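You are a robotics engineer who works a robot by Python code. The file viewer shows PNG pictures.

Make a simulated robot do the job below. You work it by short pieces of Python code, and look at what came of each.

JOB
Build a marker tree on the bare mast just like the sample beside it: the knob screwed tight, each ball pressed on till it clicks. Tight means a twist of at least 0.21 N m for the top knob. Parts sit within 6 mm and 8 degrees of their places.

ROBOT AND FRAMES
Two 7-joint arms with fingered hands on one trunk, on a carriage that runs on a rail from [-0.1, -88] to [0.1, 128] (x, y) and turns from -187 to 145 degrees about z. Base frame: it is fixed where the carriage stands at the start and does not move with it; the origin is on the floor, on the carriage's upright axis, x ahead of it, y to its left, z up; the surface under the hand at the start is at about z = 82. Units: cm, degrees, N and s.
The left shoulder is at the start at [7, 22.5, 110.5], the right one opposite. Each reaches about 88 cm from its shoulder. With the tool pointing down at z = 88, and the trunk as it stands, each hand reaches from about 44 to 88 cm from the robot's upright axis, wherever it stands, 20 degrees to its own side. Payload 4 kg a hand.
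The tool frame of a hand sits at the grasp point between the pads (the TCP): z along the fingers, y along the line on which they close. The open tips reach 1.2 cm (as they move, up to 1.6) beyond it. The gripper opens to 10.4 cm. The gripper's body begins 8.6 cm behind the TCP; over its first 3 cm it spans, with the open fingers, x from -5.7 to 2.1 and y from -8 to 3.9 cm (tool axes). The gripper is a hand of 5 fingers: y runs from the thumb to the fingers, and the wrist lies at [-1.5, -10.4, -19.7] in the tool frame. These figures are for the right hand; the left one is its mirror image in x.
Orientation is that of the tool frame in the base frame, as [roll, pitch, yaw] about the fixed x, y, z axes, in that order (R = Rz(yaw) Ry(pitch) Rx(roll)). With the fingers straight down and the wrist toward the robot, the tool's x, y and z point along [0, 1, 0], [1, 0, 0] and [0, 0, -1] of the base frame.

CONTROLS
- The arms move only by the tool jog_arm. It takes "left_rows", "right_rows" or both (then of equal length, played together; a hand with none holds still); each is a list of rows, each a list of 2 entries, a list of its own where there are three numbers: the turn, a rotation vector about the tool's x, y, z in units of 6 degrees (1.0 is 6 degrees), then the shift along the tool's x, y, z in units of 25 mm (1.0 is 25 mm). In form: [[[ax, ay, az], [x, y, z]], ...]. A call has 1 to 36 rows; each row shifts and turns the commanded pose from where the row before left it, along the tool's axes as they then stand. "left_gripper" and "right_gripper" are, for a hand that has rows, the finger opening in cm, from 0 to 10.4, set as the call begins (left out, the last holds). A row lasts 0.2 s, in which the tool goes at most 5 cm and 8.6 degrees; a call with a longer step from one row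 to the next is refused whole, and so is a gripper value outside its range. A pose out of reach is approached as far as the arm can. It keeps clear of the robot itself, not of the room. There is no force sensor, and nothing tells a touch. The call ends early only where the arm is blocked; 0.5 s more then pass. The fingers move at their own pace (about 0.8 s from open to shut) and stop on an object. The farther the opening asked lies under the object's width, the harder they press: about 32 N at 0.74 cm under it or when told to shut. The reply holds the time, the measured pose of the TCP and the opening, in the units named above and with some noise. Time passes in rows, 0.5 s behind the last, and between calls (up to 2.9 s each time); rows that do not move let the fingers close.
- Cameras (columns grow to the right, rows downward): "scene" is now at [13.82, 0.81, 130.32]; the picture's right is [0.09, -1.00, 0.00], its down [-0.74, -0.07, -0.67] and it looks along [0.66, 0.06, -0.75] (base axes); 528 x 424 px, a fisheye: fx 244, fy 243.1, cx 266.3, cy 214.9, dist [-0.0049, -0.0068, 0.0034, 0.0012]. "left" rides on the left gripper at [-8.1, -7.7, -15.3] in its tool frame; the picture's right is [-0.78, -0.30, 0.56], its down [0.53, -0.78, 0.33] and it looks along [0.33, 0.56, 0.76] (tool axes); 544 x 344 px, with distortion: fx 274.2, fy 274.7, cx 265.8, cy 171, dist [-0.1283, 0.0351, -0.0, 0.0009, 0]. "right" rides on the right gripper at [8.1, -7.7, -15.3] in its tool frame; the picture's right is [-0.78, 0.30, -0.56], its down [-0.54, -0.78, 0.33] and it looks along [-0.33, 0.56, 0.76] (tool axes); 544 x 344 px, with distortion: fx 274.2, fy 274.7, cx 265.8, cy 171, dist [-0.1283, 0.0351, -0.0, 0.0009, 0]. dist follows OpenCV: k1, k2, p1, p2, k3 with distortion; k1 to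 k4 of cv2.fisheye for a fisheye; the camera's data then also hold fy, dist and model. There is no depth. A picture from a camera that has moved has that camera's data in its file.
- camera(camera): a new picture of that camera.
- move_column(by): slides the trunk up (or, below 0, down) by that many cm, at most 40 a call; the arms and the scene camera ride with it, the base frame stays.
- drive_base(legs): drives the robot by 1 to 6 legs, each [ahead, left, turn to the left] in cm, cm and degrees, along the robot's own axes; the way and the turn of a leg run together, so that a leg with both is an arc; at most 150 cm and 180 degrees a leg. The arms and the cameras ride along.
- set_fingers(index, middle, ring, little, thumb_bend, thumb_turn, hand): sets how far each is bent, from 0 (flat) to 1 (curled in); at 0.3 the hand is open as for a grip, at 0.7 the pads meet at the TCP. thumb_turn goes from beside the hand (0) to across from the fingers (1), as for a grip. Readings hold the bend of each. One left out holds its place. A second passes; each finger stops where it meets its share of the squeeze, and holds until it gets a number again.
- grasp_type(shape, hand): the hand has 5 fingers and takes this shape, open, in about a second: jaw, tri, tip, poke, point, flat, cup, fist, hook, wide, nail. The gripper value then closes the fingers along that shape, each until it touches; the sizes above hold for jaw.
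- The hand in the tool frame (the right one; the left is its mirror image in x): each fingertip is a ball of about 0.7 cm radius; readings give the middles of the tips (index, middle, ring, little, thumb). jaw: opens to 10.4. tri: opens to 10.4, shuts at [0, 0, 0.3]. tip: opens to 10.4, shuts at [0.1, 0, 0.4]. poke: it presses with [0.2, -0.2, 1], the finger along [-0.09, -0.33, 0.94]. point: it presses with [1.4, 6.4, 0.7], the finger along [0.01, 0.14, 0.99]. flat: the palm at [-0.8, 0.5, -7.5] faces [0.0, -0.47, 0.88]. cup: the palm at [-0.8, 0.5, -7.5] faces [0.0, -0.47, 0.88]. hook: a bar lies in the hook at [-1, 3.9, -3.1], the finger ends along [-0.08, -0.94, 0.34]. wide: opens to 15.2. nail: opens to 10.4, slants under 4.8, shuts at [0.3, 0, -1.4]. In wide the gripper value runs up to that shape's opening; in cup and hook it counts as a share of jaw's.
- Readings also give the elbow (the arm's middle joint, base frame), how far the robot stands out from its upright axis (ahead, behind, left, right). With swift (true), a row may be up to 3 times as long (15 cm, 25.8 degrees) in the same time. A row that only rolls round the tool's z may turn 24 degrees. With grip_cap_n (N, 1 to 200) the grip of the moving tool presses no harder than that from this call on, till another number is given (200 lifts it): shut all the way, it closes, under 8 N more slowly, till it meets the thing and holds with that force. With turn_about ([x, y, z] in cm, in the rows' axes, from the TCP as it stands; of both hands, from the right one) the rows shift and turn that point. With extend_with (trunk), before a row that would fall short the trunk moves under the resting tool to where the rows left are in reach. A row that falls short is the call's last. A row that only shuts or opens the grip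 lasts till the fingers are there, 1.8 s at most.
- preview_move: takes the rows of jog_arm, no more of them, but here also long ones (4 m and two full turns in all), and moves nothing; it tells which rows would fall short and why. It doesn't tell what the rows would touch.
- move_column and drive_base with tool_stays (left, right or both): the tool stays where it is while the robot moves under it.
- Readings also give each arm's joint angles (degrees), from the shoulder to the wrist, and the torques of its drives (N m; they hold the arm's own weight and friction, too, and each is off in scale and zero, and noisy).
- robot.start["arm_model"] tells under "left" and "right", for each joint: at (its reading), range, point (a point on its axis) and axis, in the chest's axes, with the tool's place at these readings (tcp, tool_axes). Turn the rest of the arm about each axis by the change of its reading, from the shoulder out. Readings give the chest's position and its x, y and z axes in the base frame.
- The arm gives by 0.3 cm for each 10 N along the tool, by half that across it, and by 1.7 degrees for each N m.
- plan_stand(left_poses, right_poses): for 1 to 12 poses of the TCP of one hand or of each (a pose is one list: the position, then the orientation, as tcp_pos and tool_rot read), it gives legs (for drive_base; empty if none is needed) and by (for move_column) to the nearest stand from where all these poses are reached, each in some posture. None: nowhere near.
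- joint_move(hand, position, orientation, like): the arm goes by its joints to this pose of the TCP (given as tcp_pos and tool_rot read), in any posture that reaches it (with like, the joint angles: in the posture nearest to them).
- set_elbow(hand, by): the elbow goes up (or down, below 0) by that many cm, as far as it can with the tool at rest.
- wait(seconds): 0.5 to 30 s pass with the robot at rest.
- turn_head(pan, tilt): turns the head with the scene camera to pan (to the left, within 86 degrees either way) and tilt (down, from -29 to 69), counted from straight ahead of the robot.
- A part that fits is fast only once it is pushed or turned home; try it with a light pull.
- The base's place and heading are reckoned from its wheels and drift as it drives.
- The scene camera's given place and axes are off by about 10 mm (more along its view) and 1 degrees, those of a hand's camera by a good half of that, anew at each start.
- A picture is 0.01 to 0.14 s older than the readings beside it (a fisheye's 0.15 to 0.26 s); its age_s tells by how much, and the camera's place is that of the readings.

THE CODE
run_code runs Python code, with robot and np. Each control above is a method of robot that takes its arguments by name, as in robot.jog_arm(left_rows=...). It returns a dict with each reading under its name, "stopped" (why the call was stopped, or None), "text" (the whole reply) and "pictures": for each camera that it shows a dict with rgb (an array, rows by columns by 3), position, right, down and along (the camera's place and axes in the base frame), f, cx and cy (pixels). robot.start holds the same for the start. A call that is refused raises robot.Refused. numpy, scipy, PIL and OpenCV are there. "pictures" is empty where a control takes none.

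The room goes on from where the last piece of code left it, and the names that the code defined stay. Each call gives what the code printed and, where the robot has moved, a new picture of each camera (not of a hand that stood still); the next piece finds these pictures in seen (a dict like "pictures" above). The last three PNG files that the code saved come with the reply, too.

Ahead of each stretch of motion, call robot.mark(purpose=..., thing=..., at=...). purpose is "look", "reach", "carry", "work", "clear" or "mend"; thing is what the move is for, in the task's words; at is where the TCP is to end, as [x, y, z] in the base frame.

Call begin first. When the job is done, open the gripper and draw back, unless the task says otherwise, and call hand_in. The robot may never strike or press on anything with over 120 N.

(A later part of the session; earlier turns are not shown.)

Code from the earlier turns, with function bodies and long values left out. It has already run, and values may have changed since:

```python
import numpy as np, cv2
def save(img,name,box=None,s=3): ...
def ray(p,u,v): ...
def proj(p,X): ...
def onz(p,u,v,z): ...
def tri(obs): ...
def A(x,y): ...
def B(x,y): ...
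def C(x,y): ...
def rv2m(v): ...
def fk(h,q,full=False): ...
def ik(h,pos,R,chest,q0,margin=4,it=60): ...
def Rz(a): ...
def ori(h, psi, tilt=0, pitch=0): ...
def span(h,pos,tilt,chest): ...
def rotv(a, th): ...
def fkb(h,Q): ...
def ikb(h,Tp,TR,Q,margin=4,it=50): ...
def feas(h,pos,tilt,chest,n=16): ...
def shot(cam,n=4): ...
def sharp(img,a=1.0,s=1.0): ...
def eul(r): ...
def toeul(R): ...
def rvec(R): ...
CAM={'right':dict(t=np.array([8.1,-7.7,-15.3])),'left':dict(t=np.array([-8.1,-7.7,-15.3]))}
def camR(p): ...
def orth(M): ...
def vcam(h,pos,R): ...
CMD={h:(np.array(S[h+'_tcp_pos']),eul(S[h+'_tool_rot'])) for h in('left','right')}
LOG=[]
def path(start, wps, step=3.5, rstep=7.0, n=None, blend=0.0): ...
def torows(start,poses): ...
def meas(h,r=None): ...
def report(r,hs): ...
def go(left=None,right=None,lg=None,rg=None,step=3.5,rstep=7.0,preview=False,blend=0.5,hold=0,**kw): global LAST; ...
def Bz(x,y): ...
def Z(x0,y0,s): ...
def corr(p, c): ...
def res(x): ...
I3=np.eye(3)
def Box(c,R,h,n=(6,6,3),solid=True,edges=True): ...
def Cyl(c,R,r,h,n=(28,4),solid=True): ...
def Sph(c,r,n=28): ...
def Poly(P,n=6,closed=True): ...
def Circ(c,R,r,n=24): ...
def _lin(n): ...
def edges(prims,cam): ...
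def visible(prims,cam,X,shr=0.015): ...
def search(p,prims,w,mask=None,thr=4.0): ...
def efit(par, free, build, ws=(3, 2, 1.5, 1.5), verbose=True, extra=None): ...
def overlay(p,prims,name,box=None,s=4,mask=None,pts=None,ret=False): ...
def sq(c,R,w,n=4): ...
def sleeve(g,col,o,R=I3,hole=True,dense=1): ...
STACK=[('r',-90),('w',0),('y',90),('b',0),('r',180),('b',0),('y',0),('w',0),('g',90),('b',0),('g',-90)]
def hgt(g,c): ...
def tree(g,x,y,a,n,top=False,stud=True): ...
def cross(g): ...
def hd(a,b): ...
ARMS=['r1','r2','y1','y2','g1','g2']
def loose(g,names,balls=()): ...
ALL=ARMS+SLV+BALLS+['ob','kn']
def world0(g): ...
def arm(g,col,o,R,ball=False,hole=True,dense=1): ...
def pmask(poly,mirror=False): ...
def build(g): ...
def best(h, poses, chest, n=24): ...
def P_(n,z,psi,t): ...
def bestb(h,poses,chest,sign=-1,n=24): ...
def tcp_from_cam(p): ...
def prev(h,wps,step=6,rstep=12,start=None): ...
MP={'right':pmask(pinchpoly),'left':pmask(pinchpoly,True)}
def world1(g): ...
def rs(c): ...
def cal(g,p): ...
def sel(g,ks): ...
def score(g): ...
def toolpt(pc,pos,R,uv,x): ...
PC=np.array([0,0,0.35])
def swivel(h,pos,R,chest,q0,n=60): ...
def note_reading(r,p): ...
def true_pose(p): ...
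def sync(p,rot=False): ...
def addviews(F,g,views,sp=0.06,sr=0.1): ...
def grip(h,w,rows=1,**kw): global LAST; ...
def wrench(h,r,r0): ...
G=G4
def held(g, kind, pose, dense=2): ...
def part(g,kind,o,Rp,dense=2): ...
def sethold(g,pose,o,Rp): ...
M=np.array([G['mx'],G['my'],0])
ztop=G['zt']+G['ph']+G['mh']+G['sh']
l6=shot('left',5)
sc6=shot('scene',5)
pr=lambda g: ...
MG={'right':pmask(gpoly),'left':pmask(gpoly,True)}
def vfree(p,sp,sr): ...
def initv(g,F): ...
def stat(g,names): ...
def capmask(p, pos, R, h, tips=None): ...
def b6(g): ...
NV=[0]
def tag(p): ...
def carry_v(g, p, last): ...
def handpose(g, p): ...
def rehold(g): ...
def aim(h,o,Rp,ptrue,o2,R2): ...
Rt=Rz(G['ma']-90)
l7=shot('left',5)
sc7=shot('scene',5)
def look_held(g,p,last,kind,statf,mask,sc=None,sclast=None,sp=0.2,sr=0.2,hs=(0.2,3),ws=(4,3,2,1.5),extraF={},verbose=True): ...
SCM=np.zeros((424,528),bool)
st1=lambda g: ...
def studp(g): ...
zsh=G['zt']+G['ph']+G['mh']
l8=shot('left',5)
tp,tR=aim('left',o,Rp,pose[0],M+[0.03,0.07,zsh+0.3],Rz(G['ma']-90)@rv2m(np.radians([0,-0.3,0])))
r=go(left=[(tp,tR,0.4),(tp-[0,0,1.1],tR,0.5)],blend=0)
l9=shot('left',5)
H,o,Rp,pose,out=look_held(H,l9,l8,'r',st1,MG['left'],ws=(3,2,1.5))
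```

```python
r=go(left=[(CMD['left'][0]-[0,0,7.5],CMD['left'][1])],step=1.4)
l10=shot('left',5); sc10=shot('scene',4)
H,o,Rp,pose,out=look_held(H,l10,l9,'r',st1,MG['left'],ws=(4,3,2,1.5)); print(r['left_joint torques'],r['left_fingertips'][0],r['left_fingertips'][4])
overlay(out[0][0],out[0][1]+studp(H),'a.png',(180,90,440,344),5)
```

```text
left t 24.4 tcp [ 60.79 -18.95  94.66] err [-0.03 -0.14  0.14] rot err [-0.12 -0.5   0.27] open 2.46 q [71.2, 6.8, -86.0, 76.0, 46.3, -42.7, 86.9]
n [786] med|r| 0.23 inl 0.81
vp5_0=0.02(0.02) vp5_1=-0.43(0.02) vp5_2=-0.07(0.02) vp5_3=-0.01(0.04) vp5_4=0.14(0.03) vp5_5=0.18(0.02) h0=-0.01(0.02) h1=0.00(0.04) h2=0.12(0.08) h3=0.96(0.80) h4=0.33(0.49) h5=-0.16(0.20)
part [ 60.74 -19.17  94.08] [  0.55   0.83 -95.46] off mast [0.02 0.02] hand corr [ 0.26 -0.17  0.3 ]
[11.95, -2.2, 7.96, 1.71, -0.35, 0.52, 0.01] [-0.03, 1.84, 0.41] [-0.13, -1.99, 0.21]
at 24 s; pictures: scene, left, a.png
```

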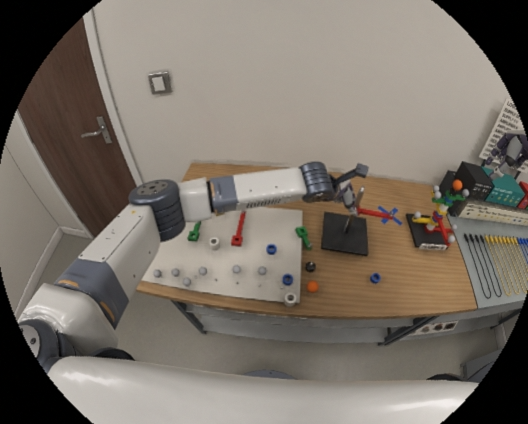

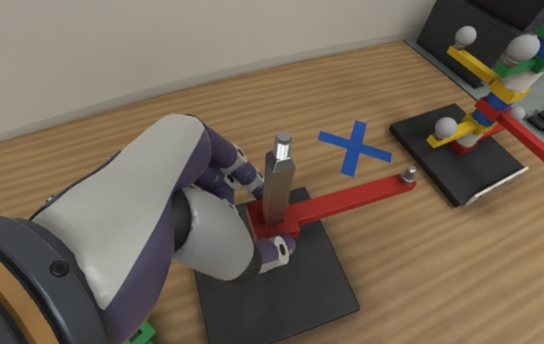

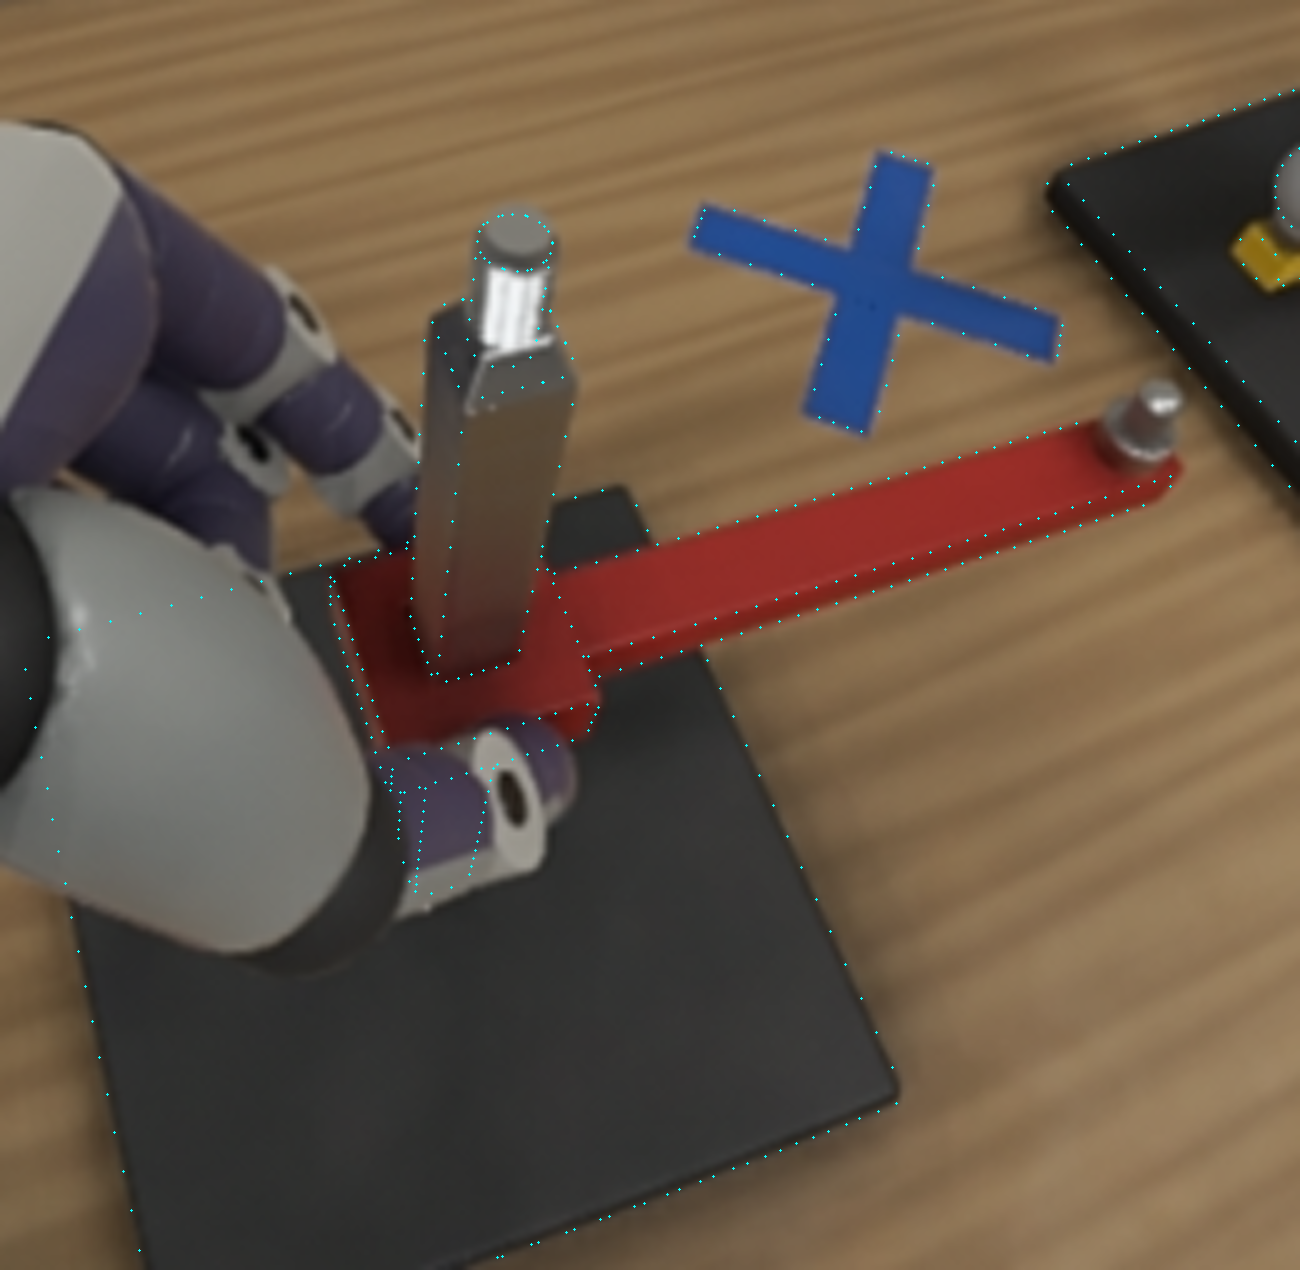

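```python
zpl=G['zt']+G['ph']; dz=o[2]-zpl-0.22; print(dz)
r=go(left=[(CMD['left'][0]-[0,0,dz-1],CMD['left'][1],1.8),(CMD['left'][0]-[0,0,dz],CMD['left'][1],0.8)])
l11=shot('left',5)
st2=lambda g:stat(g,[])
H,o,Rp,pose,out=look_held(H,l11,l10,'r',st2,MG['left'],ws=(4,3,2,1.5)); print(zpl,r['left_joint torques'],r['left_fingertips'][0],r['left_fingertips'][4])
overlay(out[0][0],out[0][1],'a.png',(140,0,544,344),3.3)
```

```text
9.69404273503015
left t 26.4 tcp [ 60.88 -19.06  84.95] err [ 0.06 -0.25  0.12] rot err [-0.12 -0.5   0.27] open 2.49 q [63.2, 3.7, -89.3, 66.1, 40.1, -33.1, 86.5]
n [478] med|r| 0.20 inl 0.77
vp6_0=0.03(0.01) vp6_1=-0.36(0.03) vp6_2=-0.16(0.02) vp6_3=0.03(0.07) vp6_4=0.12(0.03) vp6_5=0.18(0.03) h0=-0.07(0.02) h1=-0.04(0.04) h2=-0.00(0.08) h3=-0.47(0.75) h4=0.67(0.56) h5=0.30(0.23)
part [ 60.72 -19.15  84.5 ] [  0.14   1.5  -95.12] off mast [0.   0.04] hand corr [ 0.17 -0.13  0.34]
84.1656724155855 [11.32, -3.49, 7.16, 3.14, -0.15, 0.78, 0.05] [-0.03, 1.84, 0.41] [-0.07, -2.15, 0.35]
at 26 s; pictures: scene, left, a.png
```

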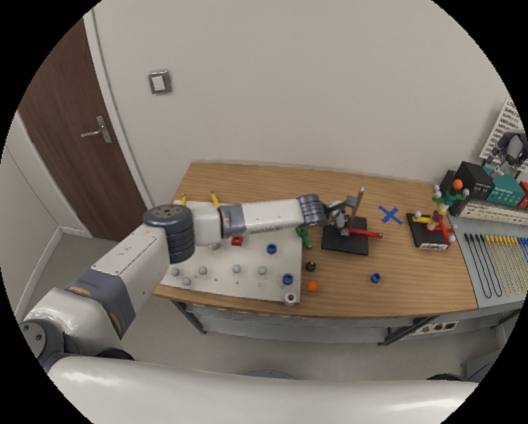

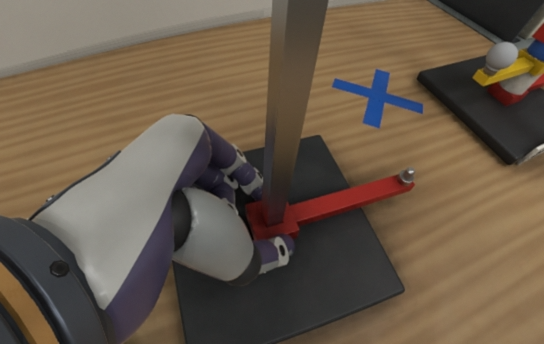

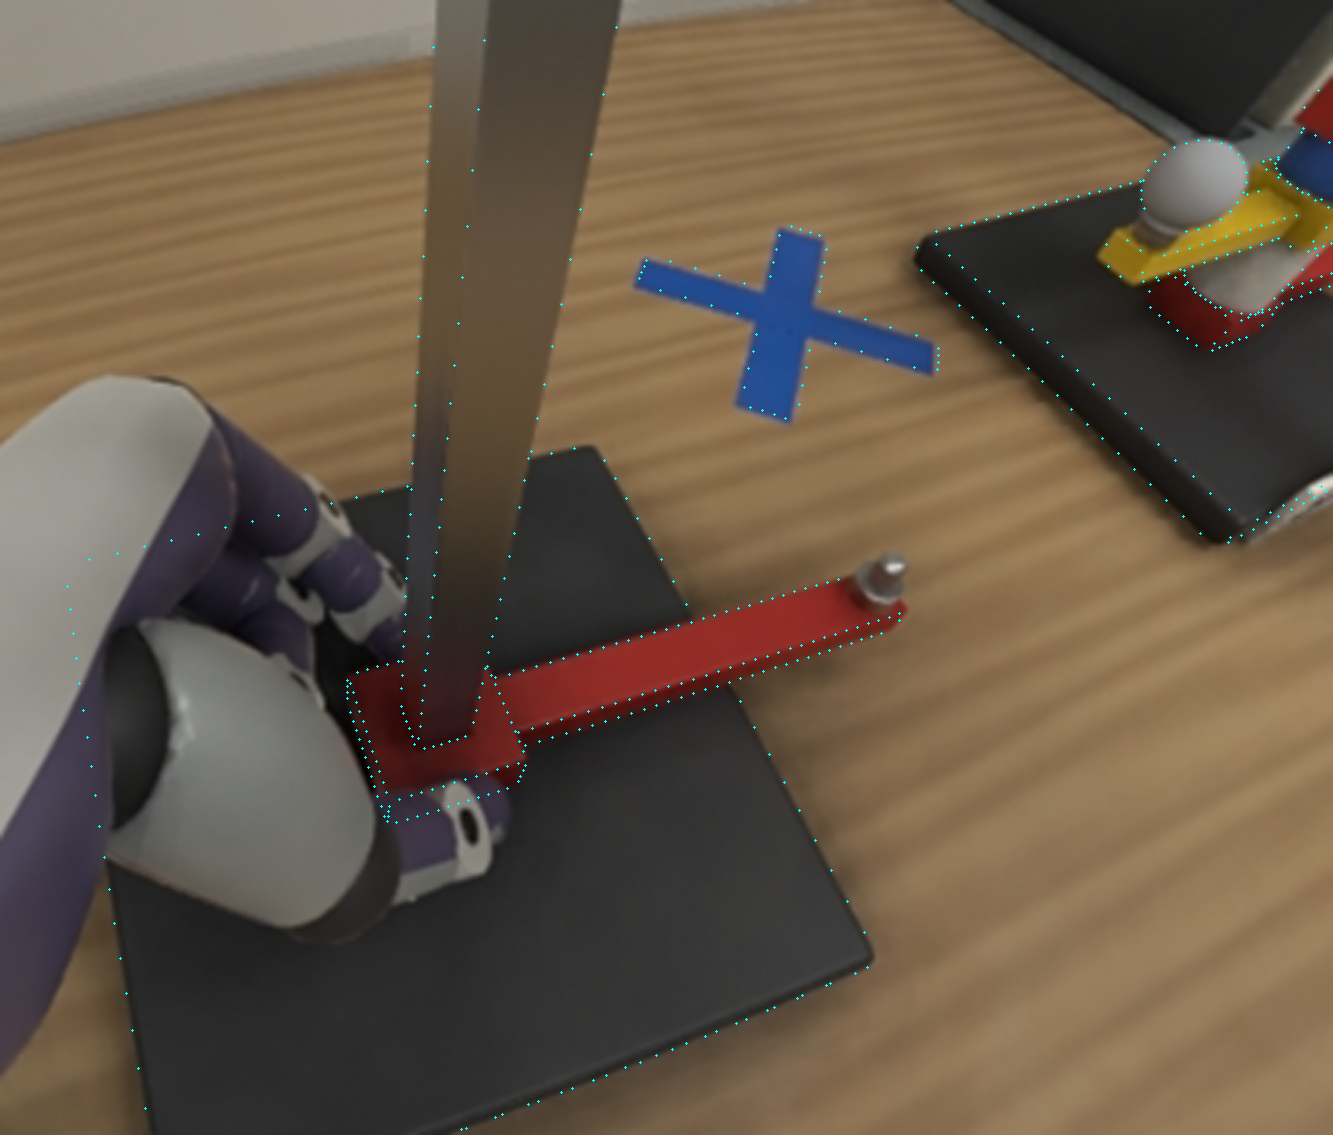

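```python
r=go(left=[(CMD['left'][0]-[0,0,0.18],CMD['left'][1])],lg=4.3,hold=1)
park=np.array([50,33,110.])
robot.mark(purpose='clear',thing='red arm',at=park.tolist())
p0,R0_=CMD['left']
r=go(left=[(p0+[0,3.0,3.0],R0_,2.0),(p0+[-1,12,11],ori('left',-4,28)),(park,ori('left',0,5))],step=4.2)
sc11=shot('scene',6); l12=shot('left',4); r4=shot('right',4)
def tree(g,x,y,a,n,top=False,stud=True,balls=None):
    R=Rz(a); z=g['zt']+g['ph']; P=[Box([x,y,g['zt']+g['ph']/2],R,[g['pa'],g['pa'],g['ph']/2],(20,20,1))]
    if n<11: P.append(Box([x,y,z+(g['mh']-.15)/2],R,[g['mw'],g['mw'],(g['mh']-.15)/2],(2,2,30)))
    if not top and stud: P.append(Cyl([x,y,z+g['mh']+g['sh']/2],R,g['sr'],g['sh']/2,(10,4)))
    for i,(c,d) in enumerate(STACK[:n]):
        o=np.array([x,y,z]); P+=sleeve(g,c,o,hole=False) if c in'wb' else arm(g,c,o,Rz(a+d),top if balls is None else i in balls,False); z+=hgt(g,c)
    if top: P+=[Cyl([x,y,z+g['kh']/2],R,g['kr'],g['kh']/2),Sph([x,y,z+g['oz']],g['orr'])]
    return P
NST=1; REM=[n for n in ALL if n!='r1']; BON=[]
def wnow(g,n=None,rem=None,balls=None): return tree(g,g['mx'],g['my'],g['ma'],NST if n is None else n,balls=BON if balls is None else balls)+tree(g,g['sx'],g['sy'],g['sa'],11,True)+cross(g)+loose(g,REM if rem is None else rem)
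overlay(cal(G,sc11),wnow(G),'a.png',(135,175,405,315),5); overlay(cal(G,r4),wnow(G),'b.png',(0,120,300,344),4)
```

```text
left t 27.2 tcp [ 60.84 -18.93  84.76] err [ 0.02 -0.12  0.11] rot err [-0.12 -0.5   0.27] open 4.09 q [63.0, 3.7, -89.3, 65.9, 40.1, -32.9, 86.5]
left t 31.2 tcp [ 49.71  33.06 110.12] err [-0.29  0.06  0.12] rot err [0.  0.  0.2] open 4.31 q [93.1, 80.3, -80.4, 121.6, 75.2, -70.1, 45.8]
at 31 s; pictures: scene, left, a.png, b.png
```

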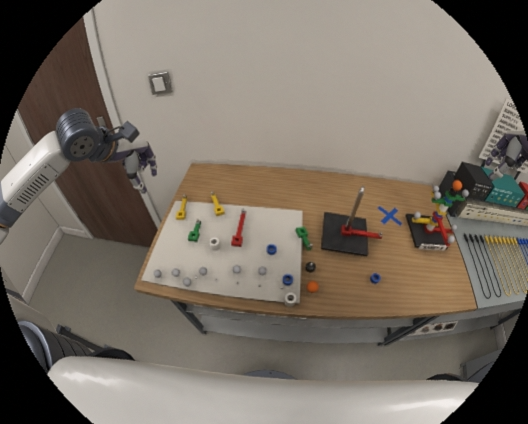

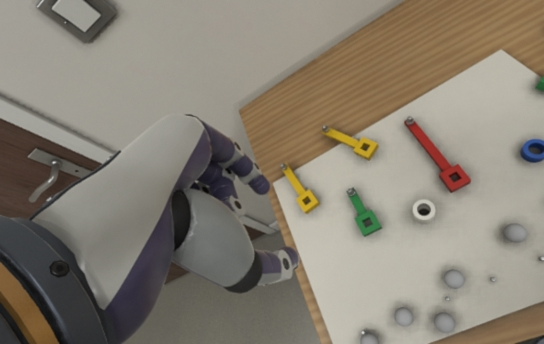

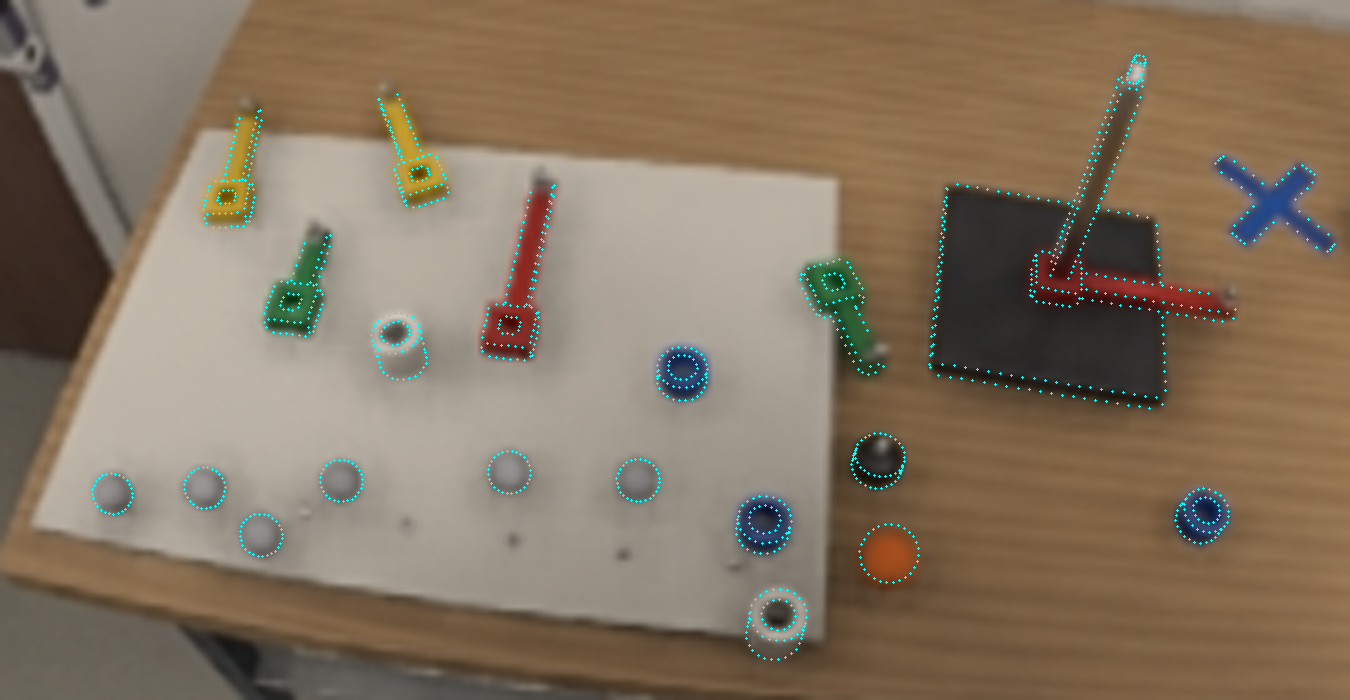

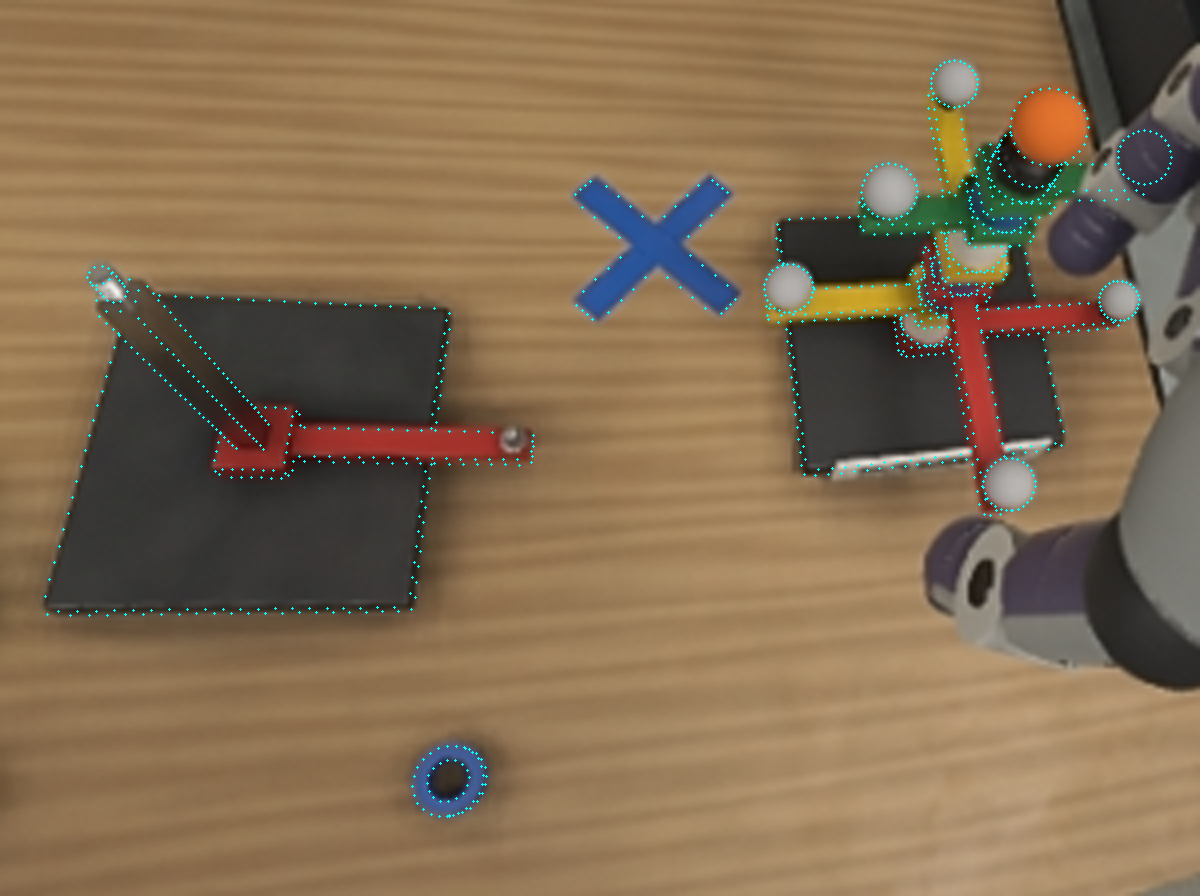

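```python
robot.mark(purpose='reach',thing='white sleeve',at=[G['w1x'],G['w1y'],84.8])
r=robot.drive_base(legs=[[0,30,0]]); LAST=r; print(r['text'])
sc12=shot('scene',6); r5=shot('right',4); l13=shot('left',3)
print(tcp_from_cam(r5)[0]-tcp_from_cam(r4)[0],sc12['position']-sc11['position'],toeul(tcp_from_cam(r5)[1]))
overlay(cal(G,sc12),wnow(G),'a.png',(210,160,500,330),4.5); overlay(cal(G,r5),wnow(G),'b.png',(0,0,400,344),3)
```

```text
t: 33.4
left_tcp_pos: [49.79, 62.49, 110.2]
left_tool_rot: [179.9, 5.0, 90.1]
left_opening: 4.31
left_shape: tip
left_bend: [0.52, 0.93, 0.95, 0.96, 0.53, 1.0]
left_fingertips: [[0.03, 2.92, 0.4], [0.93, -0.4, -4.83], [2.49, -0.66, -5.58], [3.63, -0.85, -6.17], [0.04, -3.02, 0.28]]
left_joint angles: [93.1, 80.3, -80.4, 121.6, 75.1, -70.1, 45.9]
left_joint torques: [6.45, -0.66, 8.03, -0.66, -0.67, 0.62, 0.1]
left_elbow: [14.64, 85.38, 123.46]
right_tcp_pos: [48.12, -12.56, 123.84]
right_tool_rot: [179.9, -15.4, 60.1]
right_opening: 4.95
right_shape: tip
right_bend: [0.51, 0.93, 0.95, 0.96, 0.51, 1.0]
right_fingertips: [[-0.03, 3.17, 0.41], [-0.89, -0.26, -4.65], [-2.48, -0.68, -5.51], [-3.69, -0.82, -6.05], [-0.01, -3.3, 0.24]]
right_joint angles: [139.4, 83.4, -105.9, 112.2, -97.1, 87.6, -118.2]
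right_joint torques: [8.13, -11.05, 5.79, -1.29, -0.31, -0.56, -0.28]
right_elbow: [11.08, -26.19, 126.88]
trunk travel left (down, up): [-72.3, 21.7]
robot x, y, heading: [-0.21, 29.86, 0.0]
stands out: [54.9, 22.8, 120.3, 139.8]
chest position: [-0.03, 29.56, 122.83]
chest axes: [[1.0, 0.0, 0.0], [0.0, 1.0, 0.0022], [0.0, -0.0022, 1.0]]
head pan, tilt: [5.2, 48.3]
[ 0.1  29.38 -0.23] [ 0.   29.47  0.  ] [179.86 -15.33  60.02]
at 33 s; pictures: scene, right, left, a.png, b.png
```

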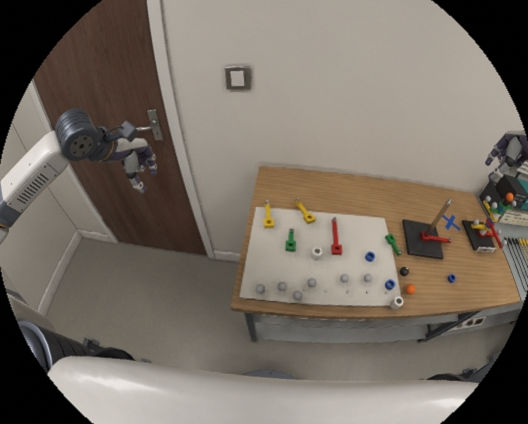

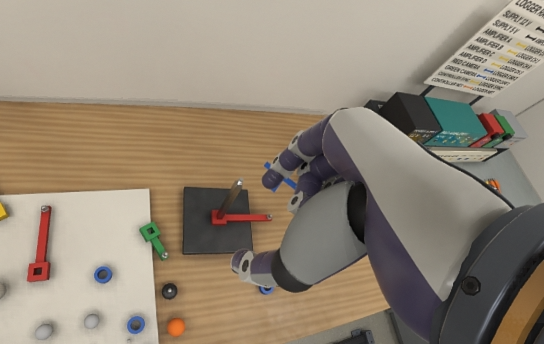

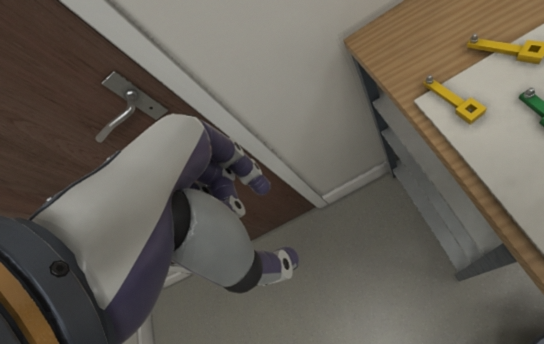

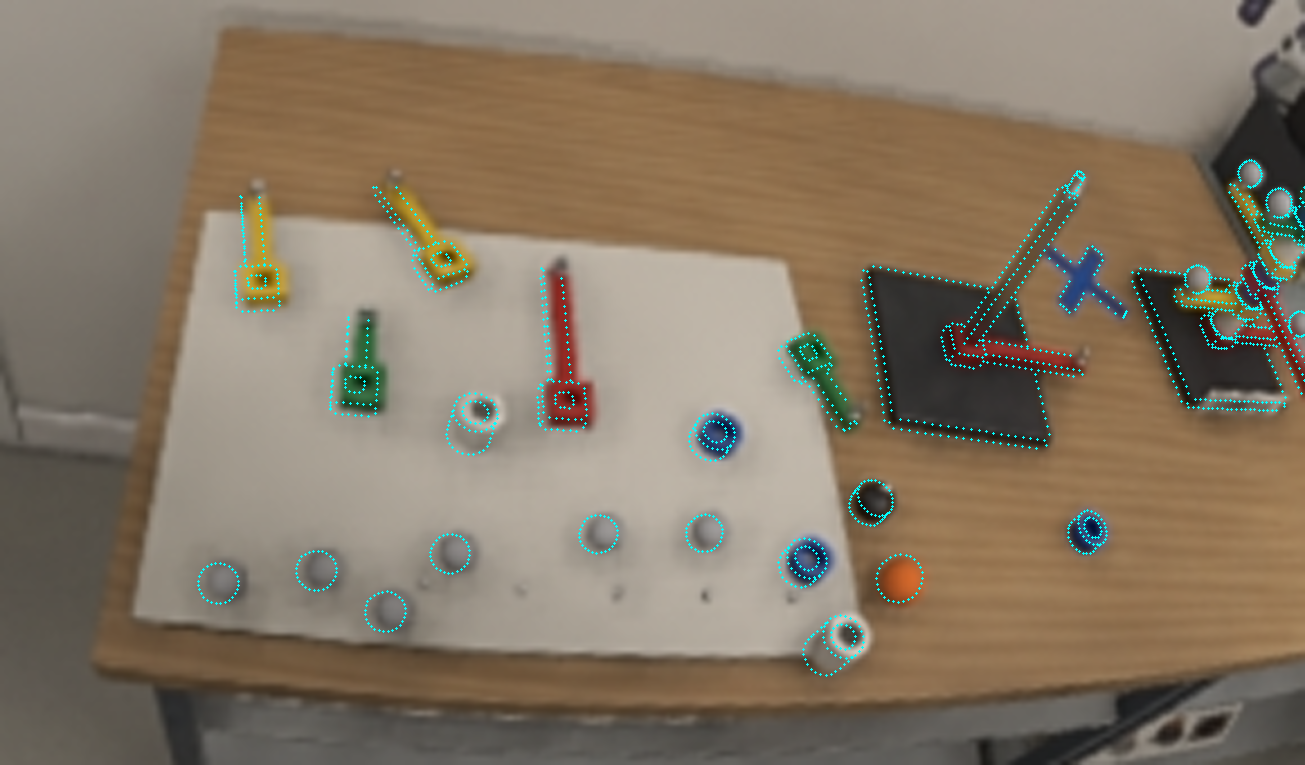

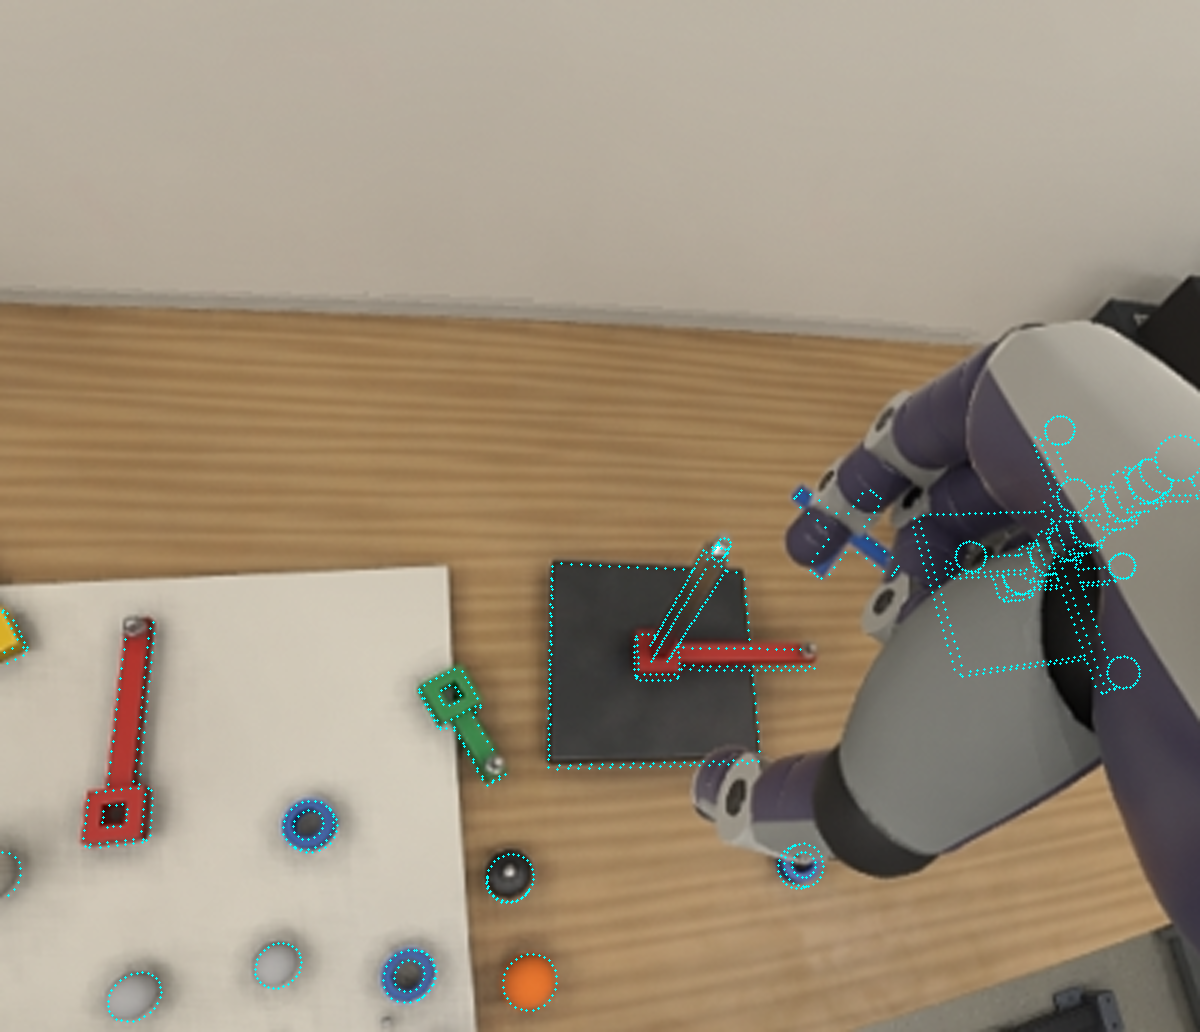

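```python
G={k:v for k,v in G.items() if k[0]!='v'}
G.update(cr0=0.22,cr1=0.48,cr2=-0.29,sr=0.37,sh=1.55)
G['my']+=0.04
chest=np.array([0,29.5,122.7])
T=26
hov=np.array([G['w1x'],G['w1y'],97.]); Rh=ori('right',-10,T)
m,Q=bestb('right',[(hov,Rh)],chest,n=60); print(m,Q.round())
qs=np.array(LAST['right_joint angles']); qe=Q[0]
for a in np.linspace(0,1,11):
    p,R,pts,_=fk('right',qs+(qe-qs)*a,True); print('%.1f'%a,p+chest,'wrist',pts[5]+chest,'elbow',pts[3]+chest,'cam',p+R@CAM['right']['t']+chest)
```

```text
[18.69] [[  99.   46. -118.  125.   35.  -53.  122.]]
0.0 [ 48.01 -12.52 123.86] wrist [ 35.65 -13.03 142.48] elbow [ 11.2  -26.56 126.76] cam [ 43.23  -5.37 140.74]
0.1 [ 50.4   -2.32 123.75] wrist [ 37.86 -10.19 140.51] elbow [ 13.02 -26.11 127.96] cam [ 46.15  -3.3  142.19]
0.2 [ 51.34   6.38 124.89] wrist [ 39.73  -7.36 138.17] elbow [ 14.99 -25.52 128.9 ] cam [ 49.3   -3.06 141.19]
0.3 [ 52.2   12.66 126.44] wrist [ 41.22  -4.57 135.53] elbow [ 17.08 -24.8  129.56] cam [ 51.99  -3.27 136.7 ]
0.4 [ 53.73  16.56 127.06] wrist [ 42.29  -1.83 132.65] elbow [ 19.24 -23.95 129.93] cam [ 52.69  -2.22 129.36]
0.5 [ 55.73  18.74 125.66] wrist [ 42.92   0.84 129.6 ] elbow [ 21.45 -22.97 129.99] cam [ 50.35   1.04 121.6 ]
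0.6 [ 57.4   20.03 122.  ] wrist [ 43.09   3.42 126.43] elbow [ 23.66 -21.86 129.74] cam [ 45.71   6.28 116.23]
0.7 [ 57.97  20.93 116.59] wrist [ 42.81   5.89 123.23] elbow [ 25.82 -20.64 129.2 ] cam [ 41.2   12.34 114.57]
0.8 [ 57.14  21.52 110.23] wrist [ 42.07   8.24 120.06] elbow [ 27.9  -19.29 128.35] cam [ 39.33  17.75 115.46]
0.9 [ 54.93  21.54 103.56] wrist [ 40.9   10.46 116.99] elbow [ 29.85 -17.85 127.23] cam [ 40.76  21.34 116.13]
1.0 [51.33 20.55 97.  ] wrist [ 39.32  12.53 114.07] elbow [ 31.65 -16.29 125.84] cam [ 43.85  22.45 114.3 ]
at 33 s; pictures: none, as the robot has not moved
```

```python
hov=np.array([G['w1x']-1.0,G['w1y']-1.5,101.])
try:
    r=robot.joint_move(hand='right',position=hov.tolist(),orientation=toeul(Rh).tolist(),like=[99,46,-115,123,38,-56,120]); LAST=r; LOG.append(r)
    CMD['right']=(hov,Rh); report(r,['right'])
    pw=np.array([G['w1x'],G['w1y'],G['zt']+1.5])-Rh@PC
    r=go(right=[(pw+[0,0,3.8],Rh)],step=3.0,rg=4.8)
    r6=shot('right',5); print(tcp_from_cam(r6)[0],r['right_fingertips'])
    overlay(cal(G,r6),wnow(G),'a.png',(0,0,400,344),3.3)
except robot.Refused as e: print('refused',e)
```

```text
right t 38.3 tcp [ 50.33  19.13 100.98] err [-0.    0.08 -0.02] rot err [ 0.08 -0.11  0.16] open 4.95 q [99.0, 52.9, -109.8, 129.4, 42.8, -56.8, 112.7]
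right t 39.9 tcp [51.27 20.56 88.52] err [-0.04  0.16 -0.04] rot err [ 0.1  -0.02 -0.2 ] open 4.91 q [82.1, 46.0, -113.8, 119.2, 21.1, -52.4, 123.1]
[51.29 20.35 88.36] [[-0.03, 3.17, 0.41], [-0.89, -0.26, -4.65], [-2.48, -0.68, -5.51], [-3.69, -0.82, -6.05], [-0.01, -3.3, 0.24]]
at 40 s; pictures: scene, right, a.png
```

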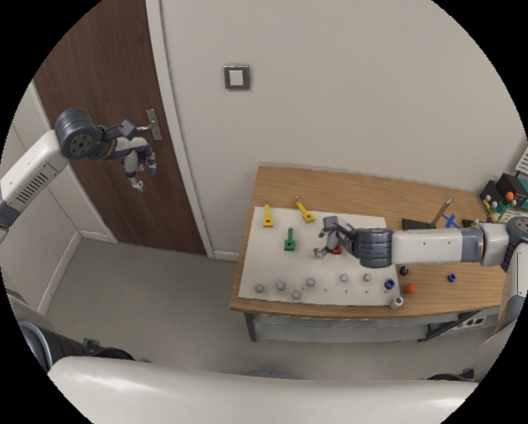

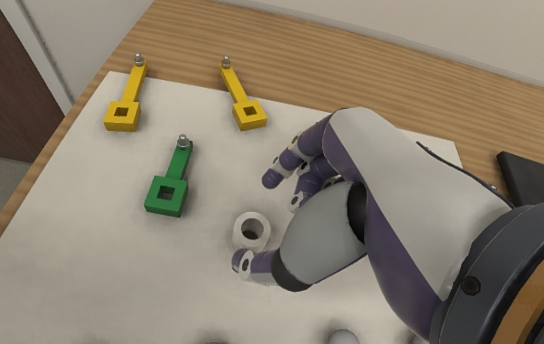

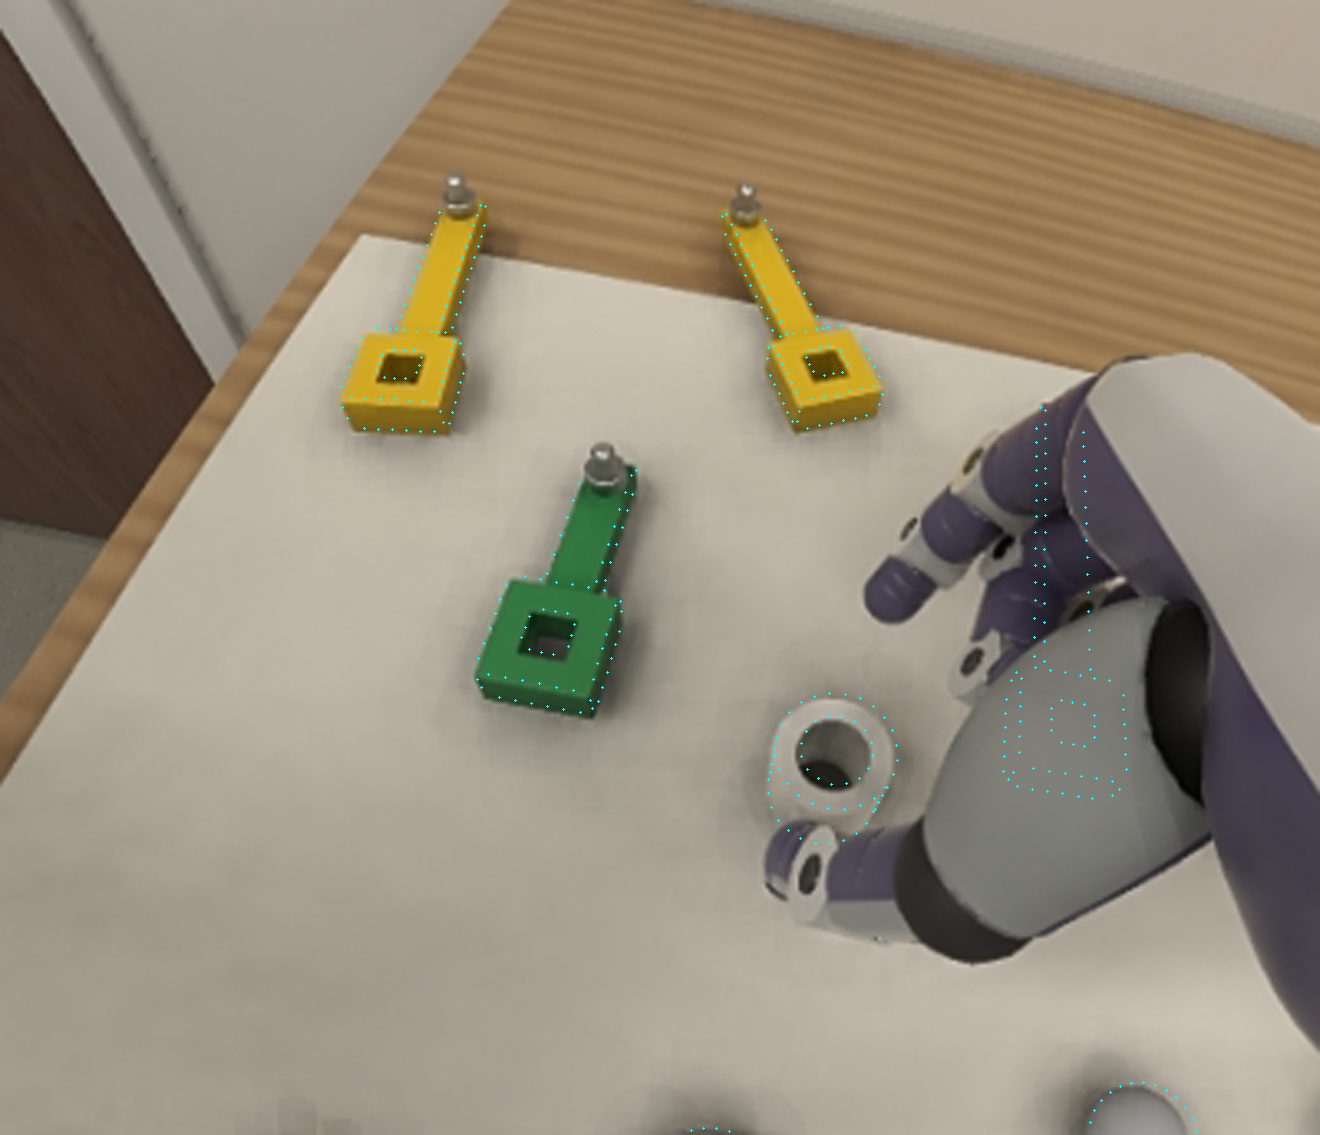

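```python
def near(g,p,names):
    pc=cal(g,{k:v for k,v in p.items() if k!='id'}); out=[]
    for n in names:
        X=np.array([g[n+'x'],g[n+'y'],g['zt']+1]); u,v=proj(pc,X)[0]; d=X-pc['position']
        if -40<u<400 and -40<v<380 and d@pc['along']/np.linalg.norm(d)>0.55: out.append(n)
    return out
def locate(p,name,mask=None,last=None,ws=(4,3,2,1.5),show='a.png',sig=0.4):
    global G
    mask=MP['right'] if mask is None else mask
    g=dict(G); v=carry_v(g,p,last); F={'v%s%d'%(p['id'],i):(v[i],0.25) for i in range(6)}
    ns=near(g,p,REM)
    for n in ns:
        for c in 'xy': F[n+c]=(g[n+c],sig if n==name else 0.08)
        if n in ARMS: F[n+'a']=(g[n+'a'],2 if n==name else 0.4)
    bld=lambda g:[(cal(g,p),wnow(g,rem=ns),mask)]
    g=efit(g,F,bld,ws=ws,verbose=False); pose=handpose(g,p); out=bld(g)
    print(name,'moved',np.array([g[name+c]-G[name+c] for c in('xya' if name in ARMS else 'xy')]),'hand corr',pose[0]-tcp_from_cam(p)[0],np.degrees(rvec(pose[1]@tcp_from_cam(p)[1].T)),'sd',np.array([g['_sd']['v%s%d'%(p['id'],i)] for i in range(3)]))
    G=g
    if show: overlay(out[0][0],out[0][1],show,(100,100,380,344),3.5,mask)
    return pose
PCR=np.array([-0.02,-0.07,0.33])
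def pinch_to(h,pose,target,R2=None):
    # commanded pose that takes the pinch centre from its seen place to target
    c=pose[0]+pose[1]@PCR; R2=pose[1] if R2 is None else R2
    return aim(h,c,pose[1],pose[0],np.array(target,float),R2)
pose=locate(r6,'w1')
tp,tR=pinch_to('right',pose,[G['w1x'],G['w1y'],G['zt']+1.6],ori('right',-10,T))
r=go(right=[(tp,tR)],step=1.6); tq0=r['right_joint torques']
r=grip('right',0,grip_cap_n=24)
r7=shot('right',5)
st3=lambda g:wnow(g,rem=['y1','y2','g1','B2','B3'])
H=dict(G); carry_v(H,r7,r6); sethold(H,handpose(H,r7),np.array([G['w1x'],G['w1y'],G['zt']]),I3)
H,o,Rp,pose,out=look_held(H,r7,r6,'w',st3,MG['right'],hs=(0.2,1.0)); print('centre in tool',H['_ho']+H['_hR']@[0,0,1.6])
tips=[Sph(pose[0]+pose[1]@np.array(t),0.7) for t in np.array(r['right_fingertips'])[[0,4]]]
overlay(out[0][0],out[0][1]+tips,'b.png',(215,165,315,285),9)
```

```text
w1 moved [-0.02  0.02] hand corr [ 0.01 -0.02  0.28] [-0.28  0.05 -0.07] sd [0.07 0.09 0.05]
right t 41.2 tcp [51.35 20.58 84.79] err [-0.01  0.08  0.02] rot err [0.29 0.   0.26] open 4.91 q [76.7, 44.6, -114.3, 114.7, 14.9, -49.3, 125.6]
right t 43.0 tcp [51.37 20.56 84.81] err [0.01 0.06 0.04] rot err [0.29 0.   0.26] open 2.04 q [76.7, 44.6, -114.3, 114.7, 14.9, -49.3, 125.6]
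[[-0.03, 1.56, 0.4], [-0.03, -1.93, 0.26]]
n [357] med|r| 0.16 inl 0.94
vp8_0=0.06(0.02) vp8_1=-0.05(0.03) vp8_2=-0.13(0.02) vp8_3=-0.16(0.08) vp8_4=0.32(0.04) vp8_5=-0.28(0.03) h0=-0.01(0.05) h1=0.08(0.02) h2=0.36(0.07) h3=-0.38(0.47) h4=-0.34(0.72)
part [51.24 20.49 83.17] [-0.54 -0.28  0.11] off mast [-9.49 39.65] hand corr [-0.05 -0.17  0.14]
centre in tool [ 0.02 -0.15  0.26]
at 43 s; pictures: scene, right, a.png, b.png
```

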